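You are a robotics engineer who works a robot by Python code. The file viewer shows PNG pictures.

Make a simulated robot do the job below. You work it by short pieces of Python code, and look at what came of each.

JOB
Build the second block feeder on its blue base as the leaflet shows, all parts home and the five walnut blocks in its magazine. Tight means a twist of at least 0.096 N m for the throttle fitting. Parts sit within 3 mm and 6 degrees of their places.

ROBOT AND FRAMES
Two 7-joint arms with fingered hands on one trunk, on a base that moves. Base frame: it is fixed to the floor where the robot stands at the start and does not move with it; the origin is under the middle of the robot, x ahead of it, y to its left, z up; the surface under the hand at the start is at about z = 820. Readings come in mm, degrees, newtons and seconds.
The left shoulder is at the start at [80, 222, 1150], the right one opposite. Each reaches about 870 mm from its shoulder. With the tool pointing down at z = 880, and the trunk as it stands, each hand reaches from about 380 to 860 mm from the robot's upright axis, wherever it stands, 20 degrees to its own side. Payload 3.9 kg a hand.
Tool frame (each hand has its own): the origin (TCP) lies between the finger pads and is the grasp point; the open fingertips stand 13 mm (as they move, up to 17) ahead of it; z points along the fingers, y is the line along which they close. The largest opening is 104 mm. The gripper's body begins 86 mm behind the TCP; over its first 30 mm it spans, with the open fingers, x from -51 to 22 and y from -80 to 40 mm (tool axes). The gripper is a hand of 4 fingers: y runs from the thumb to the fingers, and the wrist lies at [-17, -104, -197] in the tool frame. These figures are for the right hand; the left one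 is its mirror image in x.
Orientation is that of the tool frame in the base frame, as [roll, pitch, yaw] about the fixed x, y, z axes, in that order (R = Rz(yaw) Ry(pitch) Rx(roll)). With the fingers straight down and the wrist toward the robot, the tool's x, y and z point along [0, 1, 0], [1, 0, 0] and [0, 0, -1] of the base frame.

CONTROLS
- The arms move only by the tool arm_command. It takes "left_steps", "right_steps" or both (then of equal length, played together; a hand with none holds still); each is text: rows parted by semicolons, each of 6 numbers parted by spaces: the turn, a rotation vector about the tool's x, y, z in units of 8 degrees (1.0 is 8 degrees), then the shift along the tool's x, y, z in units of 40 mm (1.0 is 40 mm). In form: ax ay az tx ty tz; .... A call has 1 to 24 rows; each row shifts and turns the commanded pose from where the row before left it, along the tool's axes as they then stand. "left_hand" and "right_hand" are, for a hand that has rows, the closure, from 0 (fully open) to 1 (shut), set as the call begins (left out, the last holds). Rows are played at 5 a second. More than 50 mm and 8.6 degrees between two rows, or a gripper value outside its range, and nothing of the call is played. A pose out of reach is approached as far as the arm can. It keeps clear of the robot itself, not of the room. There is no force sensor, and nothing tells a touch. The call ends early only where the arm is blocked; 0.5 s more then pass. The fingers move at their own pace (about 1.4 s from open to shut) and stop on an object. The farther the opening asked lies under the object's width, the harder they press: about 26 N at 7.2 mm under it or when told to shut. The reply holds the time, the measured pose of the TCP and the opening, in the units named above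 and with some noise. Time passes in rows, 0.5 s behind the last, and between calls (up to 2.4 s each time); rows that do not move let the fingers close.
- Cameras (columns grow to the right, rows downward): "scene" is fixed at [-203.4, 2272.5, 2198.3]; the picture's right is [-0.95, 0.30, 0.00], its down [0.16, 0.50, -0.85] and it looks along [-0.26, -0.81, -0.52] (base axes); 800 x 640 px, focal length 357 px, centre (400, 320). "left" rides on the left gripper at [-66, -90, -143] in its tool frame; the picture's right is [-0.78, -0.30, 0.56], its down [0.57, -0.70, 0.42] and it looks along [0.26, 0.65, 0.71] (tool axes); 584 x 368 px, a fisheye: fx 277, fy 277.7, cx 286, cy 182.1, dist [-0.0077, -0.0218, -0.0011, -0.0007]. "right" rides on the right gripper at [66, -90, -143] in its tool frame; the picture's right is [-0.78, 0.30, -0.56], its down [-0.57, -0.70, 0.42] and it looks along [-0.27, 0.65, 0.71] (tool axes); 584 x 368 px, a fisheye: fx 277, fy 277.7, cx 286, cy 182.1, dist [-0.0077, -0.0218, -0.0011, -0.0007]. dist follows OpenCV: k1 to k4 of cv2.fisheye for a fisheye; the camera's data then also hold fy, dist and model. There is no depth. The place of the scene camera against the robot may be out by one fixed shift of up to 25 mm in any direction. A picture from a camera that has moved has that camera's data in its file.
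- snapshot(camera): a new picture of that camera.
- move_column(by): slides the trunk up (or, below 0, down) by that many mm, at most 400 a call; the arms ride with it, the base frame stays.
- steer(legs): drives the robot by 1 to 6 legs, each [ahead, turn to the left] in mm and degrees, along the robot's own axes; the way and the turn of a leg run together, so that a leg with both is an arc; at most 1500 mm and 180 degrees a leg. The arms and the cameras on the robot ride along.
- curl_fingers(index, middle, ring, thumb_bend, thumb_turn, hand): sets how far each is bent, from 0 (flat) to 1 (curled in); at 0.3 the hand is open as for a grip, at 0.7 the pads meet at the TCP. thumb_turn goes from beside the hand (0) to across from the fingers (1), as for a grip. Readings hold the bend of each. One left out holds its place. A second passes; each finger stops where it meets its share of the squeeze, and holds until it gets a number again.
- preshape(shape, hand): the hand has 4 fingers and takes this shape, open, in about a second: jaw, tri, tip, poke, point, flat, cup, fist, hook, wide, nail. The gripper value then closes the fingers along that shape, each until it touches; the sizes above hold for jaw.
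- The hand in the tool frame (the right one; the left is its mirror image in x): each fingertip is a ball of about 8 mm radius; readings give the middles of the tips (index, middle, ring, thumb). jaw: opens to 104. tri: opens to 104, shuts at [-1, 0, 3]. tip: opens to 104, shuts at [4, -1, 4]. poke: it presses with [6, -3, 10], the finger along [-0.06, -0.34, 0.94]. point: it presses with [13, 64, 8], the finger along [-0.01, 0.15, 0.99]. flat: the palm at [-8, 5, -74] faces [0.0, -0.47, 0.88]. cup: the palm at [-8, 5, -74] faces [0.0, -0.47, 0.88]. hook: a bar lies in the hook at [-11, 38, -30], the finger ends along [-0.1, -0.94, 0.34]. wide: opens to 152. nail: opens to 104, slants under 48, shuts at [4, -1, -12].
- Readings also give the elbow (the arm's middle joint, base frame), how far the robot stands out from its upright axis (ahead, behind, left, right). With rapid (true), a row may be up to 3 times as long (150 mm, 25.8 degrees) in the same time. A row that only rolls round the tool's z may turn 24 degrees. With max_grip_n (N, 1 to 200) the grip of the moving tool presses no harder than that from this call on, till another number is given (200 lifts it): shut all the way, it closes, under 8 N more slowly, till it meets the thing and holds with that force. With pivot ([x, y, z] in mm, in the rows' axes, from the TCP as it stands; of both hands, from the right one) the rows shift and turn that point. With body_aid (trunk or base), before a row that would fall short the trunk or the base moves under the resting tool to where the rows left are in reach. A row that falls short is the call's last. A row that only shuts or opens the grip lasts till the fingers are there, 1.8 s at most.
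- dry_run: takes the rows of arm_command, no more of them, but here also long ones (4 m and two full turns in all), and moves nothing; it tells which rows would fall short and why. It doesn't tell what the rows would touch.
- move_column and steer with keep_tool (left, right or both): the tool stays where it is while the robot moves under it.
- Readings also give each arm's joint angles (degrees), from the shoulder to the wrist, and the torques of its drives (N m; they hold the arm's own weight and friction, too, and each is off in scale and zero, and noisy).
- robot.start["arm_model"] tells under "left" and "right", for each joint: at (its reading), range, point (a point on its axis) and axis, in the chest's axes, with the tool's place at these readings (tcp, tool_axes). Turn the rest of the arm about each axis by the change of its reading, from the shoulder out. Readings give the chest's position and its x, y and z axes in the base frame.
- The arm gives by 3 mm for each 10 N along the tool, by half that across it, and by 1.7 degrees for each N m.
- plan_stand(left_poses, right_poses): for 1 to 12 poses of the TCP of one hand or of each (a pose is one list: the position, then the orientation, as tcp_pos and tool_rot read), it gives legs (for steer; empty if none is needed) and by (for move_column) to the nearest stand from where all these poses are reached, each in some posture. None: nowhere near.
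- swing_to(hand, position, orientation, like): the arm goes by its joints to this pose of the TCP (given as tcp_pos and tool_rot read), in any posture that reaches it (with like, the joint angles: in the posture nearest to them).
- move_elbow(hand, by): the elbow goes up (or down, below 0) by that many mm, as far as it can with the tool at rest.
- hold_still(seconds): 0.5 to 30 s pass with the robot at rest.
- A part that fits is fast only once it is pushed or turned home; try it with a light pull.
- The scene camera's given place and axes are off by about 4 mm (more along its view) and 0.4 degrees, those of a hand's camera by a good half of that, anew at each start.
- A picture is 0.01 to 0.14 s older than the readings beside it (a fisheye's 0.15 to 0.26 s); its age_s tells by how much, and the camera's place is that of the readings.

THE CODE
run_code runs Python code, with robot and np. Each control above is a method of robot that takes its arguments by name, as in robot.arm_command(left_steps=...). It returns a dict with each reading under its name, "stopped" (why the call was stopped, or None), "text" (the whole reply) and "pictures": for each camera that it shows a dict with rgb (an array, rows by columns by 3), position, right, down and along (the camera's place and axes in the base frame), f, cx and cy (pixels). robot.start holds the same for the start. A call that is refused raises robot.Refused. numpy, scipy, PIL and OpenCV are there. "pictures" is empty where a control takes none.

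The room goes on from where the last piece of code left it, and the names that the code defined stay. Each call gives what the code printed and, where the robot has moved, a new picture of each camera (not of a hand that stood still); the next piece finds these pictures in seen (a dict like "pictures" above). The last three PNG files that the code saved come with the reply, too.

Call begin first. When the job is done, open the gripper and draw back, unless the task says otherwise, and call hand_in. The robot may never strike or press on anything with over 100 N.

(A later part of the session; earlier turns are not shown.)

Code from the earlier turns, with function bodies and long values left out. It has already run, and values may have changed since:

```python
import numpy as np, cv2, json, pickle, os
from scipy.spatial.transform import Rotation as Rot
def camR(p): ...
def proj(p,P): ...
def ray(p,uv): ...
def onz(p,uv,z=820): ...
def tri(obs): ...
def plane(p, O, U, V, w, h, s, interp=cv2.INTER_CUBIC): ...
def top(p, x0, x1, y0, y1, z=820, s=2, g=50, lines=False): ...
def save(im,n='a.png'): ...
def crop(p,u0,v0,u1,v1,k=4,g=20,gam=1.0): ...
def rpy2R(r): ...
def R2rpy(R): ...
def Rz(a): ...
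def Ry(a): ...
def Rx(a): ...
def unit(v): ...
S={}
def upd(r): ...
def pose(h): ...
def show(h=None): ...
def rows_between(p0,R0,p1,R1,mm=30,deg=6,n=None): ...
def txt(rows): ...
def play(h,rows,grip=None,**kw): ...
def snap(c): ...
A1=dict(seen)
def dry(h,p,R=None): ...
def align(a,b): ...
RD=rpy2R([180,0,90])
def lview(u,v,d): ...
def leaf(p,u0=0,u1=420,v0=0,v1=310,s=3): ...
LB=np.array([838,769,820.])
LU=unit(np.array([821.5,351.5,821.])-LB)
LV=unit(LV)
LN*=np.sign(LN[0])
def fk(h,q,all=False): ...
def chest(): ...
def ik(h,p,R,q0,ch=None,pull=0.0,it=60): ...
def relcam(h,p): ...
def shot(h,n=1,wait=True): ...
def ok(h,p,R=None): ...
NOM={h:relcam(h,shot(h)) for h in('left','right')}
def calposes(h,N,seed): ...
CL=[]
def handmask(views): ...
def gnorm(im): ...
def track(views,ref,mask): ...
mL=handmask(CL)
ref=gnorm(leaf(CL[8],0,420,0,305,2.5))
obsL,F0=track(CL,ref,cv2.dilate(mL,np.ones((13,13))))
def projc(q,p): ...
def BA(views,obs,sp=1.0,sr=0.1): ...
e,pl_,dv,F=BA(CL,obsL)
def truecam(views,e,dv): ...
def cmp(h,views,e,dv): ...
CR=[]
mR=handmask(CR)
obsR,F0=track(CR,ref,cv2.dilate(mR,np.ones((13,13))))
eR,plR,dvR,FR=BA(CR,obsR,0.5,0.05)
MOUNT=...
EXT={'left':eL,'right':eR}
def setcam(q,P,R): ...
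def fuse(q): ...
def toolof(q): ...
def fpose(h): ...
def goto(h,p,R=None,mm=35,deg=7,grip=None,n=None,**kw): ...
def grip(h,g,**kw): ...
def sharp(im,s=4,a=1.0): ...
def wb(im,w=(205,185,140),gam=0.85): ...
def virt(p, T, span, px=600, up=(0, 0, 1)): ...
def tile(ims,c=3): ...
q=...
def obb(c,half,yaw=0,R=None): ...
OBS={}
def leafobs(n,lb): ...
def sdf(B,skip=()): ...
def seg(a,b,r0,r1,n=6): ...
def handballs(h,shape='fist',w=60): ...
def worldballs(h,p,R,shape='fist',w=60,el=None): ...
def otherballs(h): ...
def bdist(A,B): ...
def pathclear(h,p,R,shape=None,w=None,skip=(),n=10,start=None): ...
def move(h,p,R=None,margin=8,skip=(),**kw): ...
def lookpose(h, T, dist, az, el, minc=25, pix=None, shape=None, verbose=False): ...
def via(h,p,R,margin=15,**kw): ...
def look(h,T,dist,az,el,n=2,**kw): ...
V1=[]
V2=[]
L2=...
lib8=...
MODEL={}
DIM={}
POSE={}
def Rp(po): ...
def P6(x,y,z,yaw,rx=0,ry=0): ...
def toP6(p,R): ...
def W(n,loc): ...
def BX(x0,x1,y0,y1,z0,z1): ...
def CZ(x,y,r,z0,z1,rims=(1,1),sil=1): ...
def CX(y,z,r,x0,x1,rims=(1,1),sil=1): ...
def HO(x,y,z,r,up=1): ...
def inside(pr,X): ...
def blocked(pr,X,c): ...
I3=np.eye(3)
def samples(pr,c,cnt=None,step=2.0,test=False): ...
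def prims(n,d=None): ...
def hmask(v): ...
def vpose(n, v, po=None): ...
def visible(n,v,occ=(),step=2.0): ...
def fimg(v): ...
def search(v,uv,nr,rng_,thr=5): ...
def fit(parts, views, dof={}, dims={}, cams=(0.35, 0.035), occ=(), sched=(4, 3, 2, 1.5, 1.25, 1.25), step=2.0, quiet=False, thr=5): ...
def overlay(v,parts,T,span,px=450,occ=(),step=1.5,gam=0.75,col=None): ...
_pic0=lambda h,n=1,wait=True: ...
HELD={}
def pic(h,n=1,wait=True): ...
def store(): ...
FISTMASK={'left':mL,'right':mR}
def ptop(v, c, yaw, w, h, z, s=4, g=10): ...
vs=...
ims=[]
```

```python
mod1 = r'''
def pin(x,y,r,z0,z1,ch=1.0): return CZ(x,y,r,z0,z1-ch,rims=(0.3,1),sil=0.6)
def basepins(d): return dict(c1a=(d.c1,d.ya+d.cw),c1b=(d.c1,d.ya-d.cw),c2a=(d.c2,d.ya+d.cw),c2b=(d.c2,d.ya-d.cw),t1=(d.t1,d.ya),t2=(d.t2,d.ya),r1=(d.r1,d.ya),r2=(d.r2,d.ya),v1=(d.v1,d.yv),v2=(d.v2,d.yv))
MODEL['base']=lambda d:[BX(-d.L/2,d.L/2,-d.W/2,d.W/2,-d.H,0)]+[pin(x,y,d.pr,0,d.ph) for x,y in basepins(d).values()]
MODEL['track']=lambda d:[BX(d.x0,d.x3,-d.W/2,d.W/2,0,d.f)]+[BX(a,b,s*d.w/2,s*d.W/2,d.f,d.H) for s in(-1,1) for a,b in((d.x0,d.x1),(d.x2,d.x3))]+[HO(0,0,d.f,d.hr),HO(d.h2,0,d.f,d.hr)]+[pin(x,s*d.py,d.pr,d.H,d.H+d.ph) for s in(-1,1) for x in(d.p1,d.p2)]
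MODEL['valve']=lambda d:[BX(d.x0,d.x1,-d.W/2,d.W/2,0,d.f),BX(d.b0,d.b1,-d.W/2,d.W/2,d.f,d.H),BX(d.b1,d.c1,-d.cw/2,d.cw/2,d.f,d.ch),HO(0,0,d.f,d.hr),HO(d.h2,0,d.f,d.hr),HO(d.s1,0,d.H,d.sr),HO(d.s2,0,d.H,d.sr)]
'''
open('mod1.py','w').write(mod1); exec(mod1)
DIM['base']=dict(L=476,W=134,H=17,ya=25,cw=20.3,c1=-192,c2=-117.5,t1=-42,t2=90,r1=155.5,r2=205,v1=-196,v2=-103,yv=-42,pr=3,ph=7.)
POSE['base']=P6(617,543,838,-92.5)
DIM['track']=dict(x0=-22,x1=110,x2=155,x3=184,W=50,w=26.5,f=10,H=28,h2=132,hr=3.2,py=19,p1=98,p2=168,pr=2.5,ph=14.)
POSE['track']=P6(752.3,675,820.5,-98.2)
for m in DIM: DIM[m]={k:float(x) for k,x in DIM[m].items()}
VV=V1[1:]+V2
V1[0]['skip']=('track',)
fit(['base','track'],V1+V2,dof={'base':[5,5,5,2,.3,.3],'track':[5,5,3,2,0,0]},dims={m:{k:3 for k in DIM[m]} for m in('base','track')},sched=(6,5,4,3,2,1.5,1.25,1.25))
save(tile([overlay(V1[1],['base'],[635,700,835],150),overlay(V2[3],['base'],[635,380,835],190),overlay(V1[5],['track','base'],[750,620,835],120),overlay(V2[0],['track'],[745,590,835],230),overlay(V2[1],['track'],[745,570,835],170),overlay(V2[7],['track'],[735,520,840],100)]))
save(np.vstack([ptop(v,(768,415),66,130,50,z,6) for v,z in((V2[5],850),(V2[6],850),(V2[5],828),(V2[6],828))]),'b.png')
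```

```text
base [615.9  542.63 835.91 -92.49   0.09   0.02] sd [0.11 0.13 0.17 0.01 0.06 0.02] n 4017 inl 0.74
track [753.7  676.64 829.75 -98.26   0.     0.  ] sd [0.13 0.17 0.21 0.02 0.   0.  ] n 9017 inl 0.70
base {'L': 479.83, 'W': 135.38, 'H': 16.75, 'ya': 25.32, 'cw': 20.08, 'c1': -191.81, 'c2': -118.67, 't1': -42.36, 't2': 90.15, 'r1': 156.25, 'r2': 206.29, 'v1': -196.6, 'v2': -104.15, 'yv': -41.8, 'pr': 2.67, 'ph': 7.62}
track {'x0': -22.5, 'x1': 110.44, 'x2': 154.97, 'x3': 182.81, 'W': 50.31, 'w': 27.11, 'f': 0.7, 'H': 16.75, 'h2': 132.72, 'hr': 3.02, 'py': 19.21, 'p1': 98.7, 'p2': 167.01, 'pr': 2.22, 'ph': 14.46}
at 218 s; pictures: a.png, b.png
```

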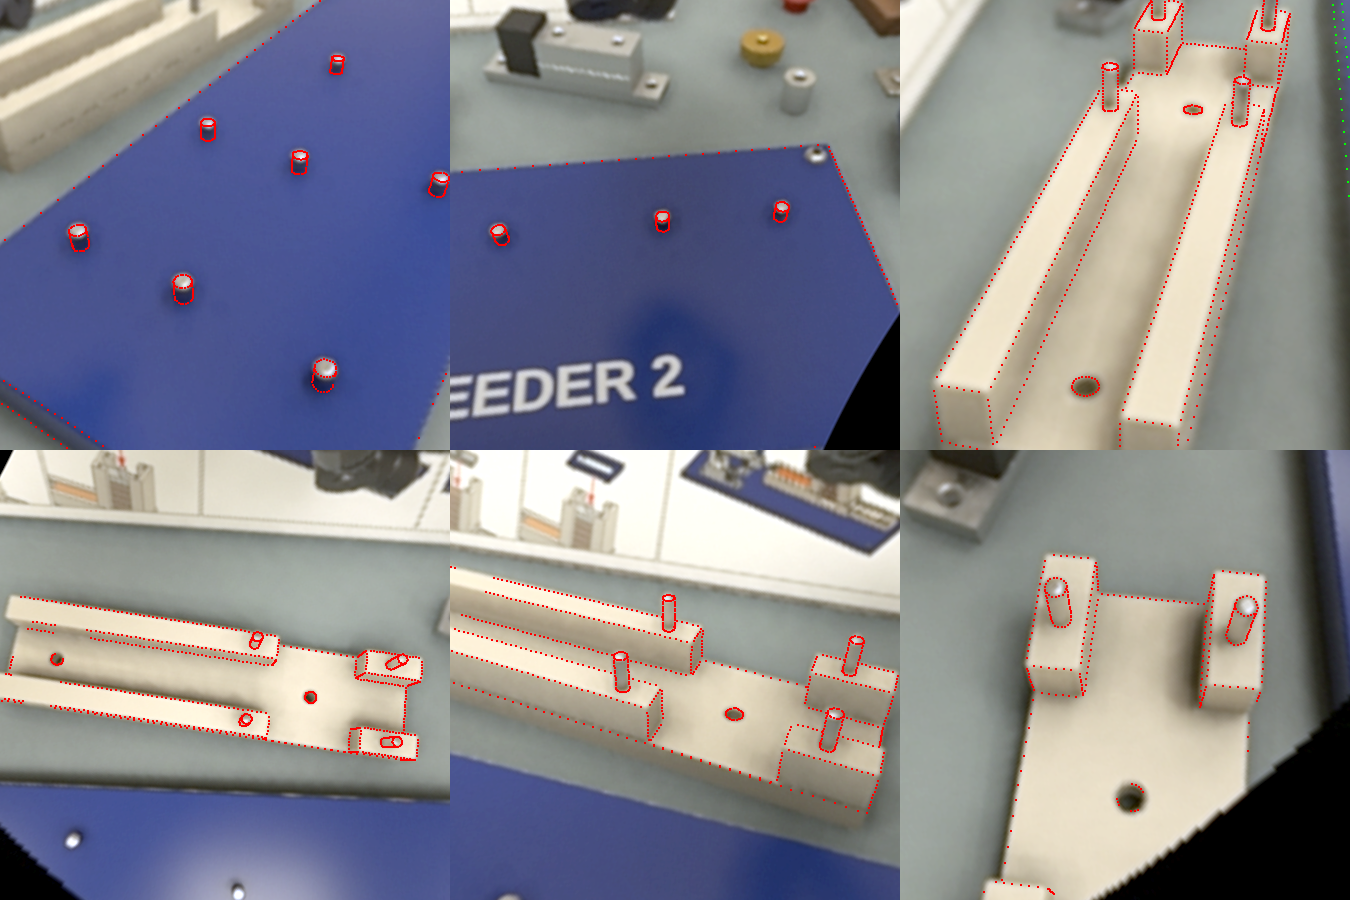

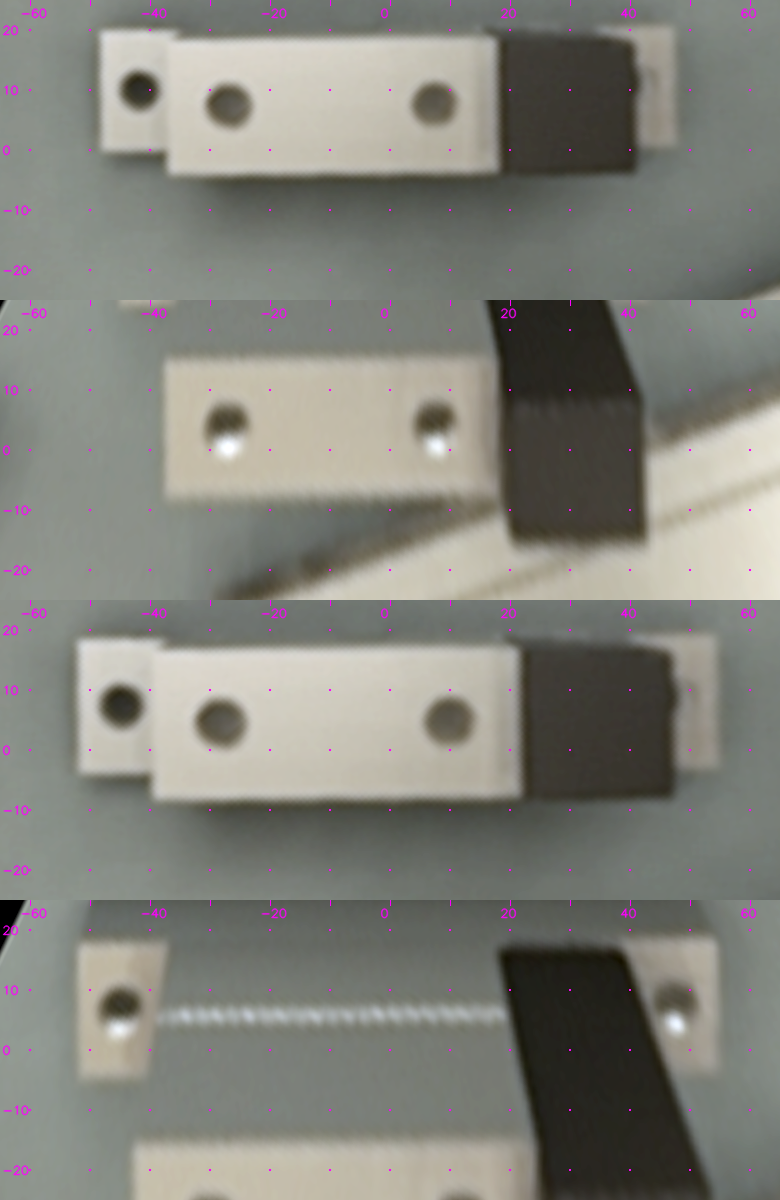

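```python
cL=np.bincount(obsL[:,1].astype(int),minlength=len(F0)); cR=np.bincount(obsR[:,1].astype(int),minlength=len(F0))
g=(cL>=5)&(cR>=5); print(g.sum(),np.std((F-FR)[g],0),np.polyfit(F0[g,0],(F-FR)[g,0],1),np.polyfit(F0[g,1],(F-FR)[g,1],1))
A=np.c_[F0[g],np.ones(g.sum())]; Mx=np.linalg.lstsq(A,(FR-F)[g],rcond=None)[0]; print('resid',np.std((FR-F)[g]-A@Mx,0))
Dl=np.c_[F0,np.ones(len(F0))]@Mx
Fm=F0+((F+Dl/2)*cL[:,None]+(FR-Dl/2)*cR[:,None])/np.maximum(cL+cR,1)[:,None]; plm=(pl_+plR)/2
keep=(cL+cR)>=7
LX=(LB+Fm[:,:1]*LU+Fm[:,1:]*LV+(plm[0]+plm[1]*(Fm[:,:1]-200)/200+plm[2]*(Fm[:,1:]-150)/150)*LN)[keep]
LPT=np.c_[F0[:,0]*2.5-.5,(305-F0[:,1])*2.5-.5][keep].astype(np.float32)[:,None]
# plane on which the reference picture lies, fitted to the map
A=np.c_[F0[keep],np.ones(keep.sum())]; LM=np.linalg.lstsq(A,LX,rcond=None)[0]; print(keep.sum(),np.abs(A@LM-LX).std(0))
lib9 = r'''
def locate(v,sp=0.4,sr=0.04,quiet=True):
    P0,R0=v.setdefault('cam00',(v['position'].copy(),camR(v))); s=2.5; m=cv2.dilate(hmask(v),np.ones((15,15)))
    Hp=np.diag([1/sp**2]*3+[1/sr**2]*3); H=Hp; n=0
    for rep in range(2):
        g=gnorm(plane(v,LM[2]+305*LM[1],LM[0],-LM[1],420,305,s))
        p1,st,er=cv2.calcOpticalFlowPyrLK(ref,g,LPT,None,winSize=(35,35),maxLevel=2-rep); p0,_,_=cv2.calcOpticalFlowPyrLK(g,ref,p1,None,winSize=(35,35),maxLevel=2-rep)
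        a=p1[:,0]; uv=proj(v,LM[2]+LM[0]*((a[:,:1]+.5)/s)+LM[1]*(305-(a[:,1:]+.5)/s))
        D=LX-v['position']; dist=np.linalg.norm(D,axis=1); res=277*np.abs(D@LN)/dist**2
        k=(st[:,0]==1)&(np.linalg.norm(p0-LPT,axis=2)[:,0]<0.5)&(np.linalg.norm(p1-LPT,axis=2)[:,0]<(25 if rep==0 else 4))&(uv[:,0]>8)&(uv[:,0]<576)&(uv[:,1]>8)&(uv[:,1]<360)&(res>0.4)
        for j in np.where(k)[0]:
            x,y=LPT[j,0].round().astype(int); A=ref[max(0,y-14):y+15,max(0,x-14):x+15].astype(float); B=cv2.getRectSubPix(g,A.shape[::-1],tuple(map(float,a[j]))).astype(float)
            k[j]=(not m[int(uv[j,1]),int(uv[j,0])]) and np.corrcoef(A.ravel(),B.ravel())[0,1]>0.8
        n=k.sum()
        if n<10: break
        X=LX[k];z=uv[k]
        for it in range(8):
            u=proj(v,X); G=np.stack([(proj(v,X+I3[i]*.02)-u)/.02 for i in range(3)],2)
            J=np.concatenate([-G,-np.cross((X-v['position'])[:,None],G)*np.pi/180],2).reshape(-1,6); r=(z-u).ravel(); sc_=[3,1,.5,.25,.15,.15,.15,.15][it]
            w=np.repeat(1/(1+(np.linalg.norm(z-u,axis=1)/sc_)**2),2)/0.2**2
            x0=np.r_[v['position']-P0,np.degrees(Rot.from_matrix(camR(v)@R0.T).as_rotvec())]
            H=J.T@(J*w[:,None])+Hp; d=np.linalg.solve(H,J.T@(w*r)-Hp@x0); setcam(v,v['position']+d[:3],Rot.from_rotvec(np.radians(d[3:])).as_matrix()@camR(v))
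    v['cam0']=(v['position'].copy(),camR(v)); v['H0']=np.linalg.inv(np.linalg.inv(H)+np.diag([.05**2]*3+[.008**2]*3)); v['nleaf']=int(n)
    if not quiet: print('leaf n',n,'shift',v['position']-P0,np.degrees(Rot.from_matrix(camR(v)@R0.T).as_rotvec()),'med px %.3f'%(np.median(np.abs(r)) if n>=10 else -1))
    return v
'''
open('lib9.py','w').write(lib9); exec(lib9)
lib8=lib8.replace("""        dx=np.zeros(N)
        for it in range(6):""","""        dx=np.zeros(N); Hp=np.diag(1/sd**2)
        if cams:
            for vi,v in enumerate(views):
                if 'H0' in v: Hp[npar+6*vi:npar+6*vi+6,npar+6*vi:npar+6*vi+6]=v['H0']
        for it in range(6):""").replace("H=J.T@(J*ww[:,None])+np.diag(1/sd**2); dx=np.linalg.solve(H,J.T@(ww*r)-x0/sd**2)","H=J.T@(J*ww[:,None])+Hp; dx=np.linalg.solve(H,J.T@(ww*r)-Hp@x0)").replace("MODEL={}; DIM={}; POSE={}","MODEL=globals().get('MODEL',{}); DIM=globals().get('DIM',{}); POSE=globals().get('POSE',{})")
open('lib8.py','w').write(lib8); exec(lib8)
pickle.dump(dict(MOUNT=MOUNT,EXT=EXT,NOM=NOM,LB=LB,LU=LU,LV=LV,LN=LN,ref=ref,LX=LX,LPT=LPT,LM=LM,FISTMASK=FISTMASK),open('cal.pkl','wb'))
for v in V1+V2:
    setcam(v,*v['cam0']); locate(v,quiet=False)
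DIM['track'].update(f=10.5,H=26.5); POSE['track'][2]=820; DIM['base']['H']=16.
DIM['valve']={k:float(x) for k,x in dict(x0=-7.3,x1=99.5,W=22.5,f=8.5,b0=8,b1=62,H=32,c1=84,cw=22,ch=38,h2=92.5,hr=3.3,s1=17.8,s2=52,sr=3.6).items()}
POSE['valve']=P6(*(np.array([768,415,820])+Rz(66)@[-44.8,7.3,0]),66.5)
V1[0]['skip']=('track',)
fit(['base','track','valve'],V1+V2,dof={'base':[5,5,5,2,.3,.3],'track':[5,5,1,2,0,0],'valve':[3,3,1,2,0,0]},dims={m:{k:2 for k in DIM[m]} for m in('base','track','valve')},sched=(3,2.5,2,1.5,1.25,1.25))
save(tile([overlay(v,['valve'],[762,415,835],130) for v in V2[5:8]]))
```

```text
167 [0.87 0.75] [ 0.01 -3.02] [ 0.01 -1.81]
resid [0.16 0.11]
202 [0.04 0.15 0.07]
leaf n 115 shift [ 0.48 -0.98 -0.78] [ 0.01  0.06 -0.04] med px 0.062
leaf n 8 shift [0. 0. 0.] [0. 0. 0.] med px -1.000
leaf n 119 shift [ 0.14 -1.18 -1.5 ] [ 0.05  0.06 -0.02] med px 0.056
leaf n 17 shift [ 0.13 -0.54 -1.07] [-0.01  0.02 -0.01] med px 0.137
leaf n 103 shift [ 0.76 -0.37 -0.54] [ 0.02  0.01 -0.01] med px 0.068
leaf n 5 shift [-0.96 -1.12  0.36] [-0.04  0.02 -0.05] med px -1.000
leaf n 46 shift [-0.48 -2.15 -1.08] [-0.    0.06 -0.06] med px 0.082
leaf n 81 shift [ 0.49 -1.27 -1.43] [-0.06  0.05 -0.06] med px 0.089
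leaf n 45 shift [-0.26 -0.91 -1.67] [-0.06  0.09 -0.05] med px 0.045
leaf n 87 shift [ 0.49 -0.81 -1.21] [-0.04  0.07 -0.06] med px 0.068
leaf n 40 shift [-0.63 -1.99 -1.63] [-0.08  0.09 -0.08] med px 0.031
leaf n 47 shift [-0.51 -2.03 -1.5 ] [-0.09  0.04 -0.02] med px 0.059
leaf n 97 shift [ 0.58 -2.22 -0.84] [-0.04  0.02 -0.11] med px 0.074
leaf n 27 shift [-0.66 -2.44 -0.49] [-0.04  0.03 -0.06] med px 0.115
base [615.69 541.26 834.81 -92.53   0.12  -0.02] sd [0.06 0.08 0.1  0.01 0.06 0.02] n 4011 inl 0.74
track [753.67 674.89 819.62 -98.3    0.     0.  ] sd [0.06 0.13 0.19 0.02 0.   0.  ] n 8527 inl 0.77
valve [743.05 375.38 819.22  66.48   0.     0.  ] sd [0.08 0.13 0.1  0.05 0.   0.  ] n 3812 inl 0.70
base {'L': 479.88, 'W': 135.55, 'H': 16.82, 'ya': 25.39, 'cw': 20.08, 'c1': -191.73, 'c2': -118.52, 't1': -42.15, 't2': 90.28, 'r1': 156.29, 'r2': 206.38, 'v1': -196.52, 'v2': -103.98, 'yv': -41.77, 'pr': 2.67, 'ph': 7.66}
track {'x0': -22.71, 'x1': 110.42, 'x2': 154.91, 'x3': 182.82, 'W': 50.33, 'w': 27.08, 'f': 9.56, 'H': 25.73, 'h2': 132.71, 'hr': 3.02, 'py': 19.3, 'p1': 98.71, 'p2': 166.76, 'pr': 2.32, 'ph': 14.64}
valve {'x0': -7.21, 'x1': 99.09, 'W': 22.33, 'f': 8.02, 'b0': 7.89, 'b1': 62.45, 'H': 32.05, 'c1': 83.26, 'cw': 20.67, 'ch': 37.29, 'h2': 92.71, 'hr': 3.17, 's1': 18.03, 's2': 51.86, 'sr': 3.34}
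at 218 s; pictures: a.png
```

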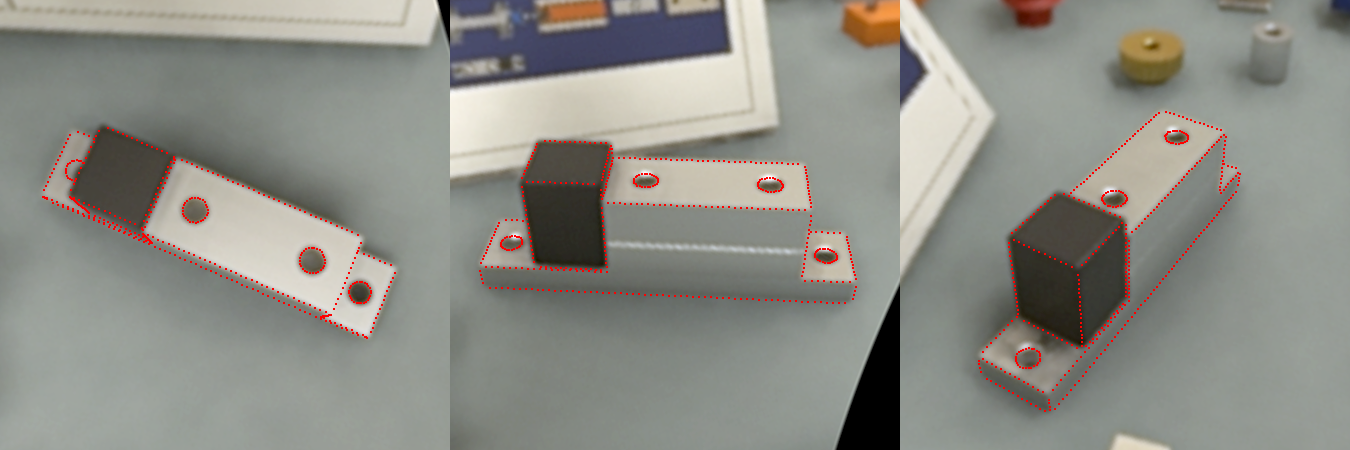

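```python
lib9=lib9.replace("X=LX[k];z=uv[k]","X=LX[k];z=uv[k]; v['obs']=(np.where(k)[0],z)"); open('lib9.py','w').write(lib9); exec(lib9)
import copy
ALL=[]
for v in CL+CR:
    q=fuse(dict(v)); q['shape']='fist'; ALL.append(q)
for v in V1+V2:
    q=dict(v); setcam(q,*v['cam00']); ALL.append(q)
for q in ALL:
    q.pop('obs',None); locate(q)
ALL=[q for q in ALL if q['nleaf']>=15]; print(len(ALL))
def bigBA(ALL):
    global LX
    nv=len(ALL); nf=len(LX); e1=unit(LM[0]); nn=unit(np.cross(LM[0],LM[1])); e2=np.cross(nn,e1); c0=LX.mean(0)
    Fuv=np.c_[(LX-c0)@e1,(LX-c0)@e2]; plv=np.zeros(3); ex={'left':np.zeros(6),'right':np.zeros(6)}; N=15+6*nv+2*nf
    for it in range(6):
        H=np.zeros((N,N)); b=np.zeros(N); Bp=np.c_[np.ones(nf),Fuv/200]; LX=c0+Fuv[:,:1]*e1+Fuv[:,1:]*e2+(Bp@plv)[:,None]*nn; RS=[];SH=[]
        for i,v in enumerate(ALL):
            k,z=v['obs']; X=LX[k]; u=proj(v,X); G=np.stack([(proj(v,X+I3[a]*.02)-u)/.02 for a in range(3)],2); r=z-u
            J=np.zeros((len(k),2,N)); J[:,:,15+6*i:18+6*i]=-G; J[:,:,18+6*i:21+6*i]=-np.cross((X-v['position'])[:,None],G)*np.pi/180
            J[:,:,12:15]=(G@nn)[:,:,None]*Bp[k][:,None]; ar=np.arange(len(k)); J[ar,:,15+6*nv+2*k]=G@e1; J[ar,:,16+6*nv+2*k]=G@e2
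            w=np.repeat(1/(1+(np.linalg.norm(r,axis=1)/.15)**2),2)/.12**2; J=J.reshape(-1,N); H+=J.T@(J*w[:,None]); b+=J.T@(w*r.ravel()); RS+=list(np.abs(r.ravel()))
            P0,R0=v['cam00']; o=0 if v['hand']=='left' else 6; e=ex[v['hand']]
            x0=np.r_[v['position']-P0-R0@e[:3],np.degrees(Rot.from_matrix(camR(v)@R0.T).as_rotvec())-R0@e[3:]]; SH.append(x0)
            J=np.zeros((6,N)); J[:,15+6*i:21+6*i]=np.eye(6); J[:3,o:o+3]=-R0; J[3:,o+3:o+6]=-R0; w=np.array([1/.35**2]*3+[1/.035**2]*3)
            H+=J.T@(J*w[:,None]); b-=J.T@(w*x0)
        pw=np.r_[np.tile([1/2.**2]*3+[1/.2**2]*3,2),np.ones(N-12)*1e-4]; H+=np.diag(pw); b[:12]-=pw[:12]*np.r_[ex['left'],ex['right']]
        d=np.linalg.solve(H,b); ex['left']+=d[:6]; ex['right']+=d[6:12]; plv+=d[12:15]; Fuv+=d[15+6*nv:].reshape(-1,2)
        for i,v in enumerate(ALL): setcam(v,v['position']+d[15+6*i:18+6*i],Rot.from_rotvec(np.radians(d[18+6*i:21+6*i])).as_matrix()@camR(v))
    print('px',np.median(RS),'pose scatter',np.std(SH,0),'sd ext',np.sqrt(np.diag(np.linalg.inv(H))[:12]),plv); return ex
ex=bigBA(ALL); print(ex)
A=np.c_[(LPT[:,0,0]+.5)/2.5,305-(LPT[:,0,1]+.5)/2.5,np.ones(len(LPT))]; LM=np.linalg.lstsq(A,LX,rcond=None)[0]; print(LM,np.linalg.norm(LM[:2],axis=1))
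```

```text
42
px 0.04268306934116595 pose scatter [0.34 0.46 0.31 0.03 0.03 0.03] sd ext [0.12 0.12 0.2  0.01 0.01 0.02 0.17 0.14 0.19 0.02 0.02 0.02] [-0.29  0.07 -0.04]
{'left': array([ 0.07, -0.67,  1.92,  0.02,  0.  , -0.03]), 'right': array([-0.05, -0.58, -0.61,  0.04, -0.09,  0.03])}
[[ -0.04  -0.98   0.01]
 [  0.49  -0.02   0.85]
 [839.02 765.17 824.45]] [0.98 0.98]
at 218 s; pictures: none, as the robot has not moved
```

```python
for h in ex:
    t,Rm=MOUNT[h]; e=ex[h]; MOUNT[h]=(t+Rm@e[:3],Rm@Rot.from_rotvec(np.radians(e[3:])).as_matrix()); EXT[h]=EXT[h]+e; print(h,MOUNT[h][0])
pickle.dump(dict(MOUNT=MOUNT,EXT=EXT,NOM=NOM,LB=LB,LU=LU,LV=LV,LN=LN,ref=ref,LX=LX,LPT=LPT,LM=LM,FISTMASK=FISTMASK),open('cal.pkl','wb'))
for v in V1+V2:
    P0_,R0_=v['cam00']; e=ex['left']; setcam(v,P0_+R0_@e[:3],R0_@Rot.from_rotvec(np.radians(e[3:])).as_matrix()); del v['cam00']; locate(v)
print(np.array([v['position']-v['cam00'][0] for v in V1+V2]).T)
POSE['base'][:3]+=[0,1,1]; POSE['track'][:3]+=[0,1,.7]; POSE['valve'][:3]+=[0,1,.7]
fit(['base','track','valve'],V1+V2,dof={'base':[5,5,5,2,.3,.3],'track':[5,5,1,2,0,0],'valve':[3,3,1,2,0,0]},dims={m:{k:2 for k in DIM[m]} for m in('base','track','valve')},sched=(3,2.5,2,1.5,1.25,1.25))
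OBS['track']=obb(W('track',[80,0,22]),[105,26,22],POSE['track'][3])
via('left',np.array([600,760,1100.]),RD)
V3=[]
L3=[([600,72,830],210,180,85),([600,72,830],210,180,45),([600,72,830],220,250,40),([650,215,830],220,180,80),([650,215,830],220,200,30),([700,130,840],220,180,70),([727,137,850],200,200,25),([700,100,840],230,250,35)]
for T,d,az,el in L3:
    v=look('right',T,d,az,el)
    if v: v['T']=T; V3.append(locate(v)); print(v['nleaf'])
save(tile([wb(virt(v,v['T'],170,340)['rgb']) for v in V3],4))
```

```text
left [ -65.52  -88.51 -141.62]
right [  65.78  -89.21 -143.2 ]
[[ 0.34  0.    0.22  0.21  0.28  0.07 -0.31  0.1   0.03  0.49 -0.06 -0.41  0.15  0.02]
 [ 0.08  0.    0.01 -0.04  0.67 -1.01 -0.44 -0.04 -0.12  0.42 -0.58 -1.31 -0.75 -0.15]
 [-0.14  0.   -0.21  0.13  0.08  0.2   0.49 -0.27 -0.03 -0.11 -0.    0.27  0.19  0.29]]
base [617.02 541.62 835.33 -92.5    0.14  -0.01] sd [0.05 0.08 0.09 0.01 0.06 0.02] n 4012 inl 0.75
track [754.5  675.15 820.23 -98.26   0.     0.  ] sd [0.05 0.12 0.18 0.01 0.   0.  ] n 8533 inl 0.77
valve [744.1  376.38 819.84  66.5    0.     0.  ] sd [0.08 0.13 0.1  0.05 0.   0.  ] n 3812 inl 0.70
base {'L': 478.45, 'W': 135.1, 'H': 16.66, 'ya': 25.3, 'cw': 20.02, 'c1': -191.23, 'c2': -118.3, 't1': -42.18, 't2': 89.98, 'r1': 155.83, 'r2': 205.77, 'v1': -196.01, 'v2': -103.82, 'yv': -41.66, 'pr': 2.66, 'ph': 7.64}
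track {'x0': -22.56, 'x1': 110.16, 'x2': 154.54, 'x3': 182.39, 'W': 50.2, 'w': 27.01, 'f': 9.56, 'H': 25.66, 'h2': 132.39, 'hr': 3.01, 'py': 19.24, 'p1': 98.47, 'p2': 166.38, 'pr': 2.32, 'ph': 14.59}
valve {'x0': -7.18, 'x1': 98.84, 'W': 22.28, 'f': 7.99, 'b0': 7.86, 'b1': 62.28, 'H': 31.95, 'c1': 83.03, 'cw': 20.62, 'ch': 37.18, 'h2': 92.45, 'hr': 3.17, 's1': 18.02, 's2': 51.69, 'sr': 3.32}
0
4
0
22
9
54
4
0
at 243 s; pictures: scene, right, left, a.png
```

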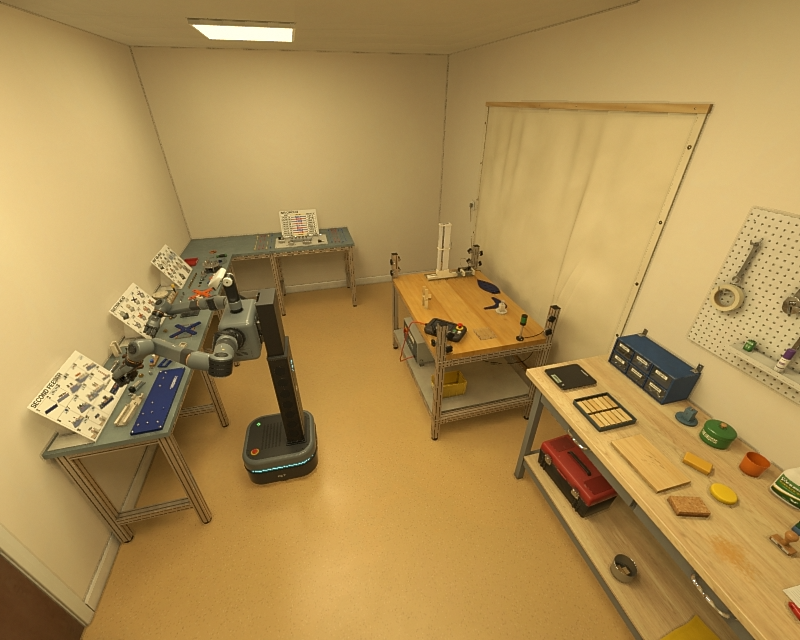

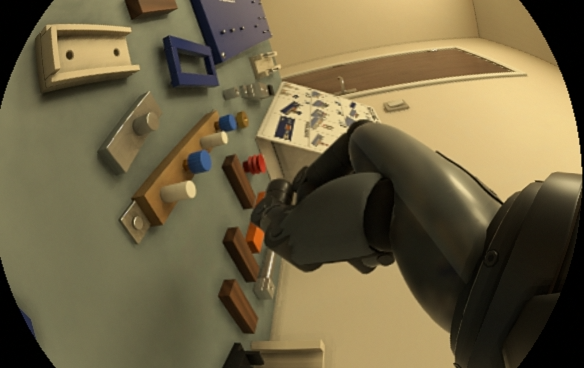

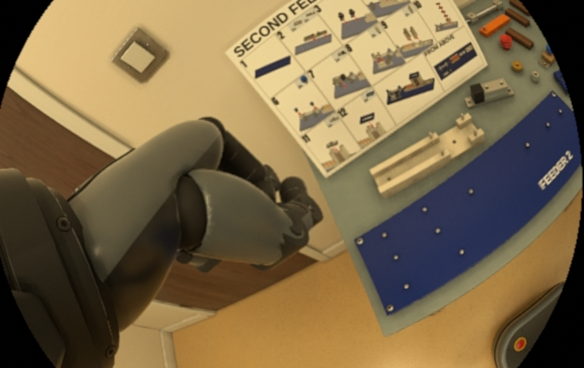

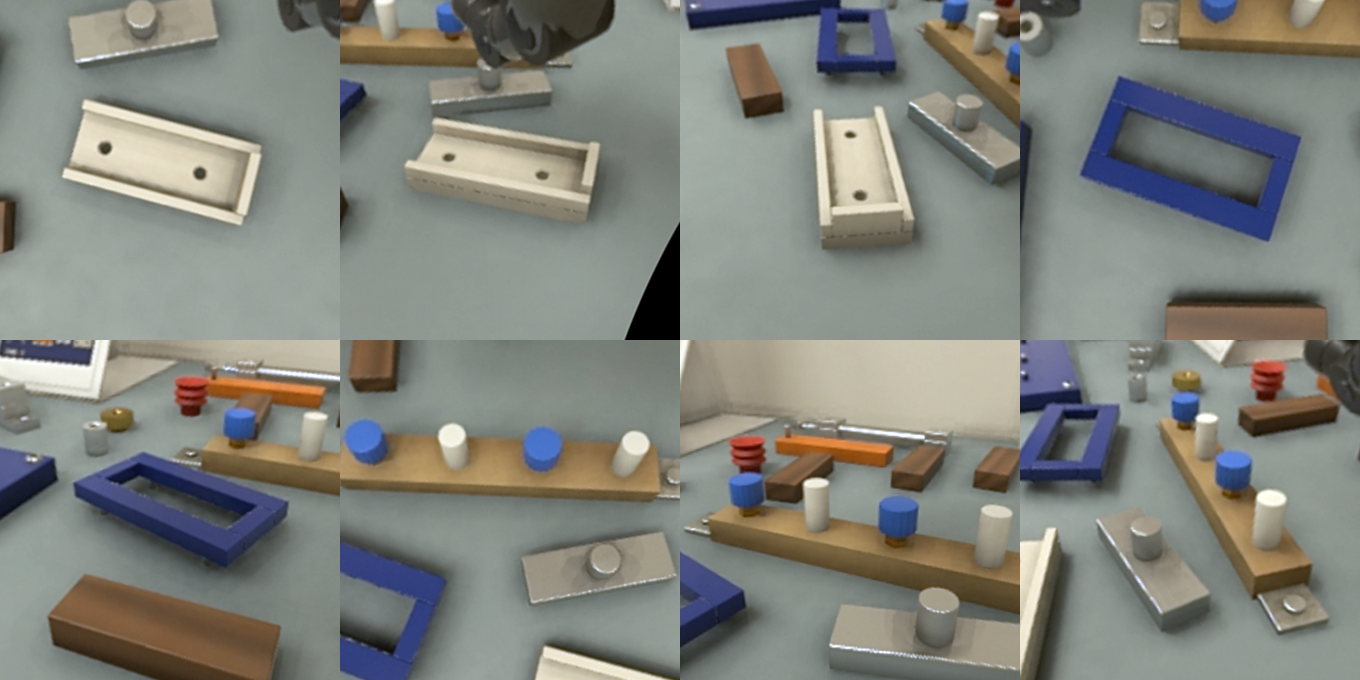

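```python
save(np.vstack([np.hstack([ptop(V3[0],(630,72),-90,130,130,838,3.4),ptop(V3[3],(620,215),-90,130,150,835,3.4)[:442],ptop(V3[1],(630,72),-90,130,130,838,3.4)]),
   np.hstack([ptop(V3[5],(715,137),-90,230,90,860,3.4),ptop(V3[4],(620,215),-90,160,150,835,3.4)[:306]]),
   np.hstack([ptop(V3[6],(715,137),-90,230,90,860,3.4),ptop(V3[4],(580,200),-90,160,90,835,3.4)])]))
```

```text
at 243 s; pictures: a.png
```

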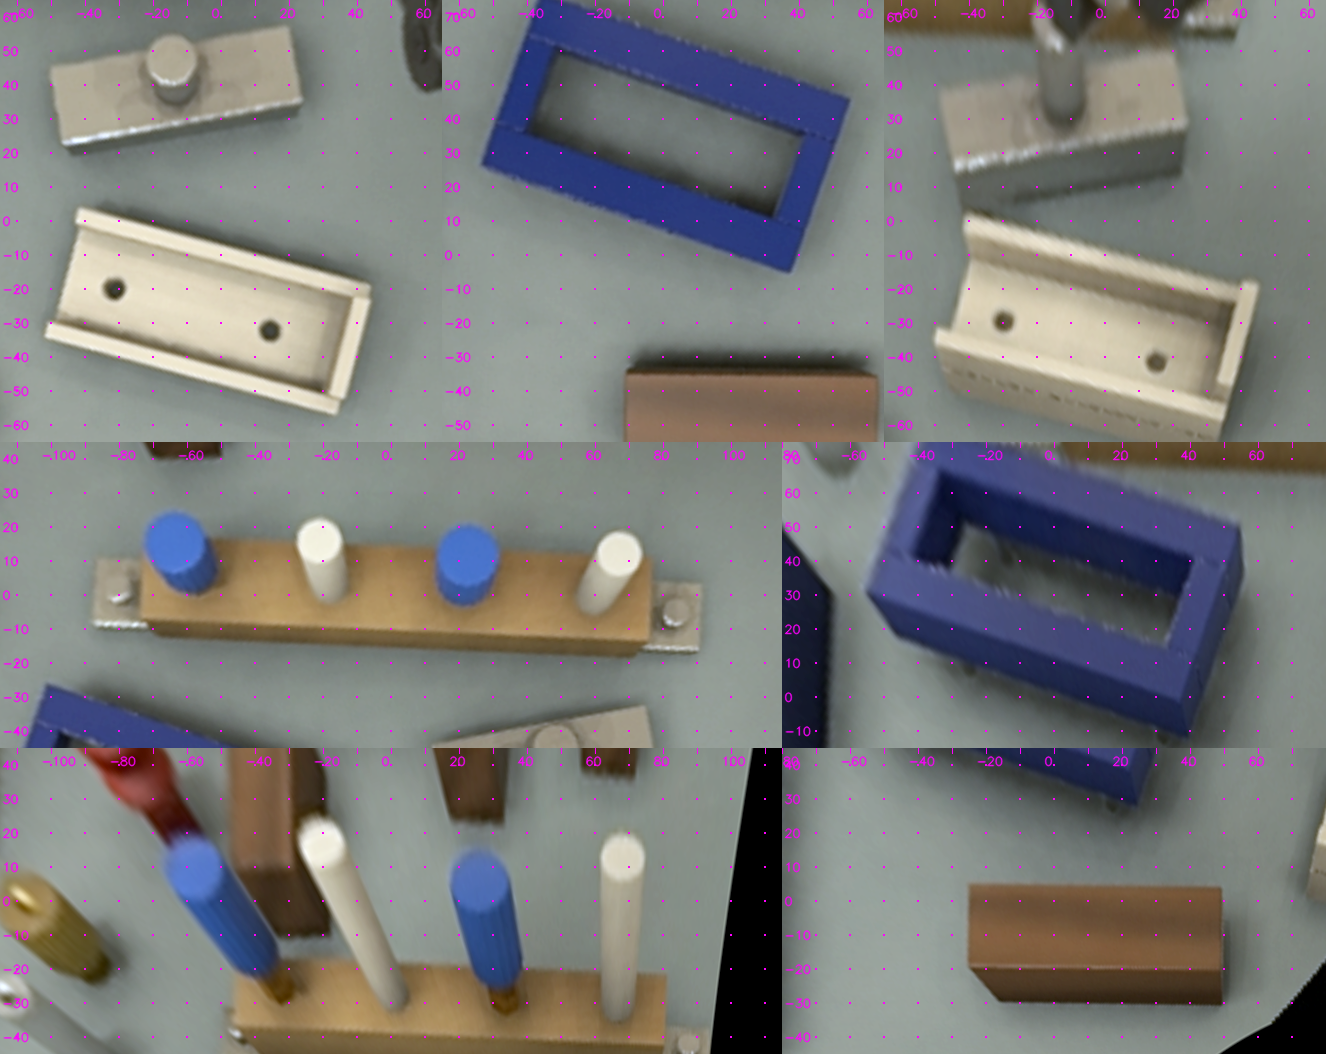

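```python
mod2 = r'''
MODEL['tray']=lambda d:[BX(d.x0,d.x1,-d.W/2,d.W/2,0,d.f),BX(d.x0,d.x1,d.w/2,d.W/2,d.f,d.H),BX(d.x0,d.x1,-d.w/2,-d.W/2,d.f,d.H),BX(d.e,d.x1,-d.w/2,d.w/2,d.f,d.eh),HO(0,0,d.f,d.hr),HO(d.h2,0,d.f,d.hr)]
MODEL['frame']=lambda d:[BX(-d.L/2,d.L/2,s*d.w/2,s*d.W/2,0,d.H) for s in(-1,1)]+[BX(s*d.l/2,s*d.L/2,-d.w/2,d.w/2,0,d.H) for s in(-1,1)]+[CZ(s*d.px,t*d.py,2.3,-d.ph,0,rims=(.3,0),sil=.5) for s in(-1,1) for t in(-1,1)]
MODEL['weight']=lambda d:[BX(-d.L/2,d.L/2,-d.W/2,d.W/2,0,d.H),CZ(0,0,d.r,d.H,d.K,rims=(.4,1))]
MODEL['block']=lambda d:[BX(-d.L/2,d.L/2,-d.W/2,d.W/2,0,d.H)]
MODEL['rack']=lambda d:[BX(-d.L/2,d.L/2,-d.W/2,d.W/2,0,d.H)]
MODEL['fit']=lambda d:[CZ(0,0,d.r,-d.h,0),CZ(0,0,d.r2,-d.h2,-d.h,rims=(.5,0),sil=.5)]
MODEL['sil']=lambda d:[CZ(0,0,d.r,-d.h,0)]
def setdim(m,**k): DIM[m]={a:float(b) for a,b in k.items()}
'''
open('mod2.py','w').write(mod2); exec(mod2)
setdim('tray',x0=-14.5,x1=74.5,W=39,w=30.5,f=8,H=18,e=68.5,eh=21,h2=50,hr=3); POSE['tray']=P6(610.7,104,820,-104.8)
setdim('frame',L=95.5,W=54,l=76,w=26,H=8,px=34,py=19.3,ph=8); POSE['frame']=P6(655.5,214,828,-109)
setdim('weight',L=74,W=24,H=11,r=7.3,K=27); POSE['weight']=P6(666,85,820,-80.5)
setdim('block',L=75,W=25,H=15); POSE['block1']=P6(572.5,188,820,-90.4)
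setdim('rack',L=170,W=28,H=16); POSE['rack']=P6(726.5,136,820,-92.5)
setdim('fit',r=9.3,h=16,r2=5,h2=24); setdim('sil',r=6.5,h=28)
POSE['fit1']=P6(730,202,861,0);POSE['fit2']=P6(726.5,114,861,0);POSE['sil1']=P6(728.5,158,864,0);POSE['sil2']=P6(724.5,71,864,0)
ps=['tray','frame','weight','block1','rack','fit1','fit2','sil1','sil2']
dof={n:[4,4,.5,3,0,0] for n in ps}; dof['frame'][2]=3
for n in ps[5:]: dof[n]=[4,4,4,0,0,0]
fit(ps+['base'],V3,dof=dof,dims={m:{k:2 for k in DIM[m]} for m in('tray','frame','weight','block','rack','fit','sil')},sched=(5,4,3,3,2,1.5,1.25,1.25))
save(tile([overlay(V3[1],ps,[615,75,830],130),overlay(V3[4],ps,[640,215,830],140),overlay(V3[6],ps,[727,137,845],170),overlay(V3[7],ps,[700,100,840],140),overlay(V3[2],ps,[640,140,830],130),overlay(V3[5],ps,[700,130,840],190)]))
```

```text
tray [ 611.85  104.81  819.61 -104.8     0.      0.  ] sd [0.08 0.11 0.2  0.04 0.   0.  ] n 2020 inl 0.84
frame [ 655.87  214.88  829.27 -109.14    0.      0.  ] sd [0.08 0.07 0.1  0.04 0.   0.  ] n 3005 inl 0.82
weight [669.06  84.88 820.17 -79.67   0.     0.  ] sd [0.16 0.1  0.14 0.1  0.   0.  ] n 1310 inl 0.54
block1 [572.41 189.33 820.54 -90.73   0.     0.  ] sd [0.07 0.09 0.12 0.07 0.   0.  ] n 1012 inl 0.91
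rack [729.53 135.72 819.8  -92.53   0.     0.  ] sd [0.12 0.11 0.12 0.04 0.   0.  ] n 1232 inl 0.96
fit1 [732.41 201.99 856.4    0.     0.     0.  ] sd [0.12 0.08 0.1  0.   0.   0.  ] n 944 inl 0.88
fit2 [728.67 113.93 856.21   0.     0.     0.  ] sd [0.13 0.09 0.11 0.   0.   0.  ] n 709 inl 0.91
sil1 [730.5  157.9  860.43   0.     0.     0.  ] sd [0.13 0.08 0.11 0.   0.   0.  ] n 756 inl 0.84
sil2 [726.69  69.86 860.33   0.     0.     0.  ] sd [0.13 0.1  0.12 0.   0.   0.  ] n 436 inl 0.85
base [617.02 541.62 835.33 -92.5    0.14  -0.01] sd [0. 0. 0. 0. 0. 0.] n 2239 inl 0.70
tray {'x0': -15.06, 'x1': 75.19, 'W': 40.01, 'w': 30.34, 'f': 7.7, 'H': 15.8, 'e': 70.33, 'eh': 21.84, 'h2': 50.14, 'hr': 3.12}
frame {'L': 95.67, 'W': 53.47, 'l': 77.37, 'w': 27.0, 'H': 8.18, 'px': 33.86, 'py': 19.39, 'ph': 8.44}
weight {'L': 73.73, 'W': 15.78, 'H': 10.93, 'r': 6.74, 'K': 30.09}
block {'L': 74.73, 'W': 24.66, 'H': 14.02}
rack {'L': 170.5, 'W': 28.05, 'H': 14.77}
fit {'r': 9.14, 'h': 13.21, 'r2': 5.28, 'h2': 21.24}
sil {'r': 6.43, 'h': 25.56}
at 243 s; pictures: a.png
```

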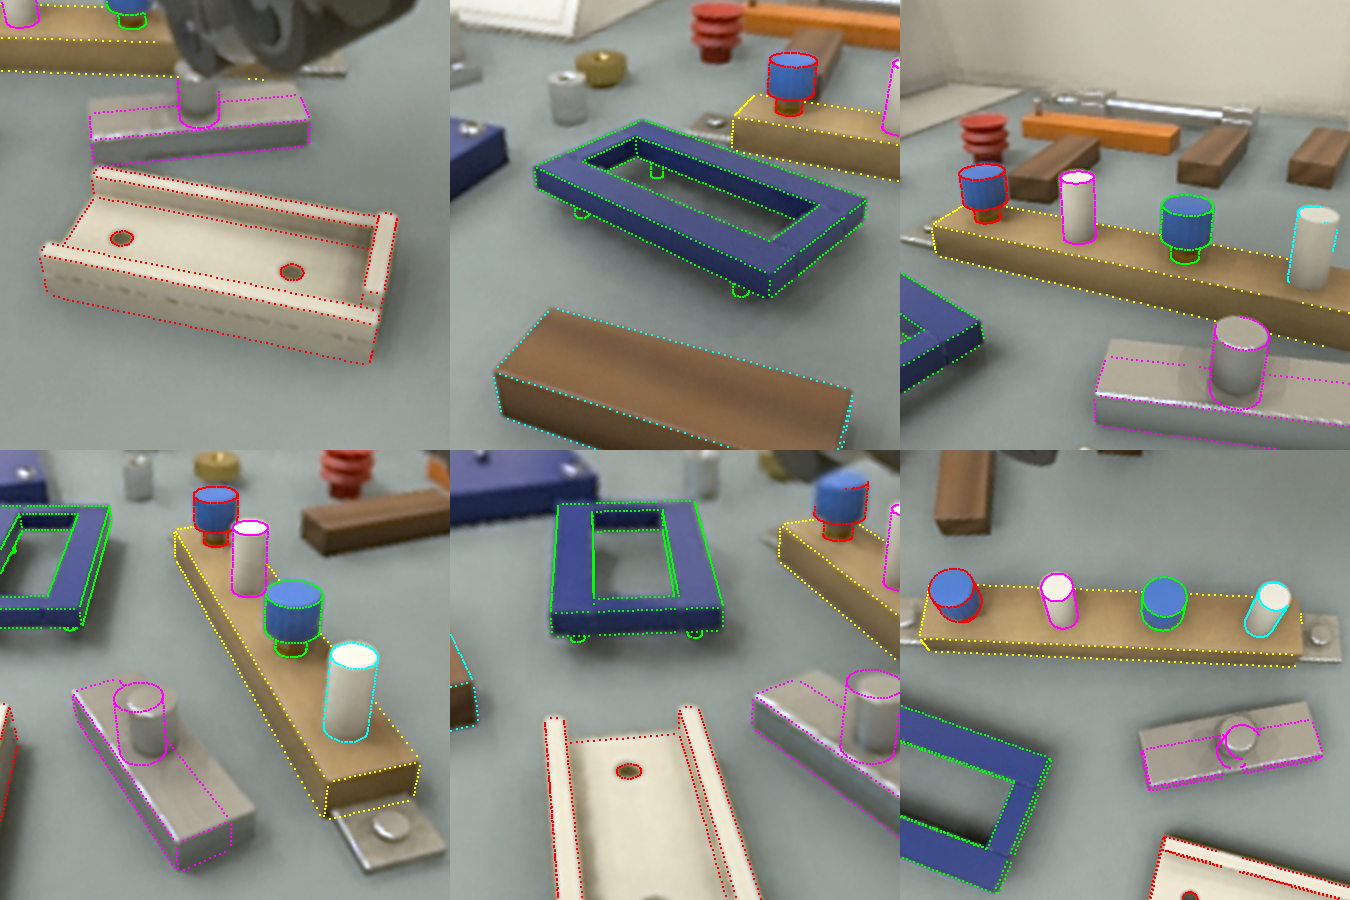

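```python
setdim('weight',L=74,W=24,H=11,r=7,K=28); POSE['weight']=P6(673,85.5,820,-79.7)
fit(['weight'],V3,dof={'weight':[3,3,.3,3,0,0]},dims={'weight':{k:2 for k in DIM['weight']}},cams=None,occ=ps)
lib10 = r'''
GR={}
def clos(w): return float(np.clip(1-w/104.,0,1))
def gR(n,off=0): return Rz(POSE[n][3]+90+off)@RD
def hold(n,h,tp=None):
    p,R=tp or fpose(h); GR[n]=(h,R.T@(POSE[n][:3]-p),R.T@Rp(POSE[n]))
def sync(n,tp=None):
    h,a,B=GR[n]; p,R=tp or fpose(h); POSE[n]=toP6(p+R@a,R@B)
def toolfor(n,po):
    h,a,B=GR[n]; R=Rp(po)@B.T; return po[:3]-R@a,R
def onpart(b,loc,yaw=0): return toP6(W(b,loc),Rp(POSE[b])@Rz(yaw))
def up(po,dz,d=(0,0)): q=np.array(po,float); q[2]+=dz; q[:2]+=d; return q
def err(n,po):
    R=Rp(po); return np.r_[R.T@(POSE[n][:3]-po[:3]),np.degrees(Rot.from_matrix(R.T@Rp(POSE[n])).as_rotvec())]
def rel(h,dp=(0,0,0),dR=np.eye(3),c=None,mm=10,deg=4,n=None,**kw):
    p,R=fpose(h); c=p if c is None else np.asarray(c,float)
    return play(h,rows_between(p,R,c+dR@(p-c)+np.asarray(dp,float),dR@R,mm,deg,n),**kw)
def shift(n,po,mm=10,**kw):
    # moves the held part from its last measured pose to po
    return rel(GR[n][0],po[:3]-POSE[n][:3],Rp(po)@Rp(POSE[n]).T,POSE[n][:3],mm=mm,**kw)
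def pics(hs,n=2):
    upd(robot.hold_still(seconds=0.5)); return [locate(pic(h,n,False)) for h in hs]
def measure(n,hs=('left','right'),refs=('base',),sd=(2,2,1,1.5,2,2),occ=(),sched=(4,3,2,1.5,1.25,1.25),quiet=False,keep=True,**kw):
    vs=pics(hs); own=[v for v in vs if n in GR and v['hand']==GR[n][0]]
    if n in GR: sync(n,toolof(own[0]) if own else None)
    fit([n]+list(refs),vs,dof={n:sd},occ=occ,sched=sched,quiet=True,**kw)
    if n in GR and keep: hold(n,GR[n][0],toolof(own[0]) if own else None)
    if not quiet: print(n,POSE[n],'leaf',[v['nleaf'] for v in vs],*(['in hand',GR[n][1]] if n in GR else []))
    return vs
def sheet(vs,parts,T,span,px=450,occ=(),raw=False,**kw):
    ims=[overlay(v,parts,T,span,px,occ,**kw) for v in vs]
    if raw: ims+=[wb(virt(v,T,span,px)['rgb'],gam=kw.get('gam',.75)) for v in vs]
    save(tile(ims,4 if px<=350 else 3 if px<=460 else 2))
def tips(h): print(h,'w',S[h+'_grip_width'],S[h+'_fingertips'],S[h+'_bend'])
'''
open('lib10.py','w').write(lib10); exec(lib10); store()
via('right',np.array([600,200,1100.]),RD)
upd(robot.preshape(shape='tri',hand='left')); grip('left',clos(66))
G=W('track',[76,0,18.5]); move('left',G+[0,0,65],gR('track'))
vs=measure('track',['left'],sd=(3,3,0,2,0,0)); tips('left')
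v=vs[0]; im=v['rgb'].copy(); im[cv2.morphologyEx(hmask(v),cv2.MORPH_GRADIENT,np.ones((2,2)))>0]=(0,255,0)
save(tile([overlay(v,['track','base'],W('track',[90,0,15]),240,500),im],2))
```

```text
weight [673.06  85.52 820.15 -79.71   0.     0.  ] sd [0.04 0.03 0.09 0.08 0.   0.  ] n 1366 inl 0.82
weight {'L': 73.78, 'W': 23.89, 'H': 11.05, 'r': 6.92, 'K': 27.17}
DRY: right hand would fall short: row 12, 13 (row 12: joint 6, 7 at its end (1 is at the shoulder); short by 15.0 mm and 5.0 degrees; another posture of the arm reaches the last pose; with body_aid the robot looks for a place from which the rows are in reach)
track [754.51 674.99 820.23 -98.34   0.     0.  ] leaf [80]
left w 66.9 [[-11.8, 41.5, 3.3], [10.8, 41.8, 4.1], [30.2, -6.8, -53.8], [-0.4, -41.6, 3.4]] [0.44, 0.45, 0.95, 0.44, 0.99]
at 248 s; pictures: scene, left, a.png
```

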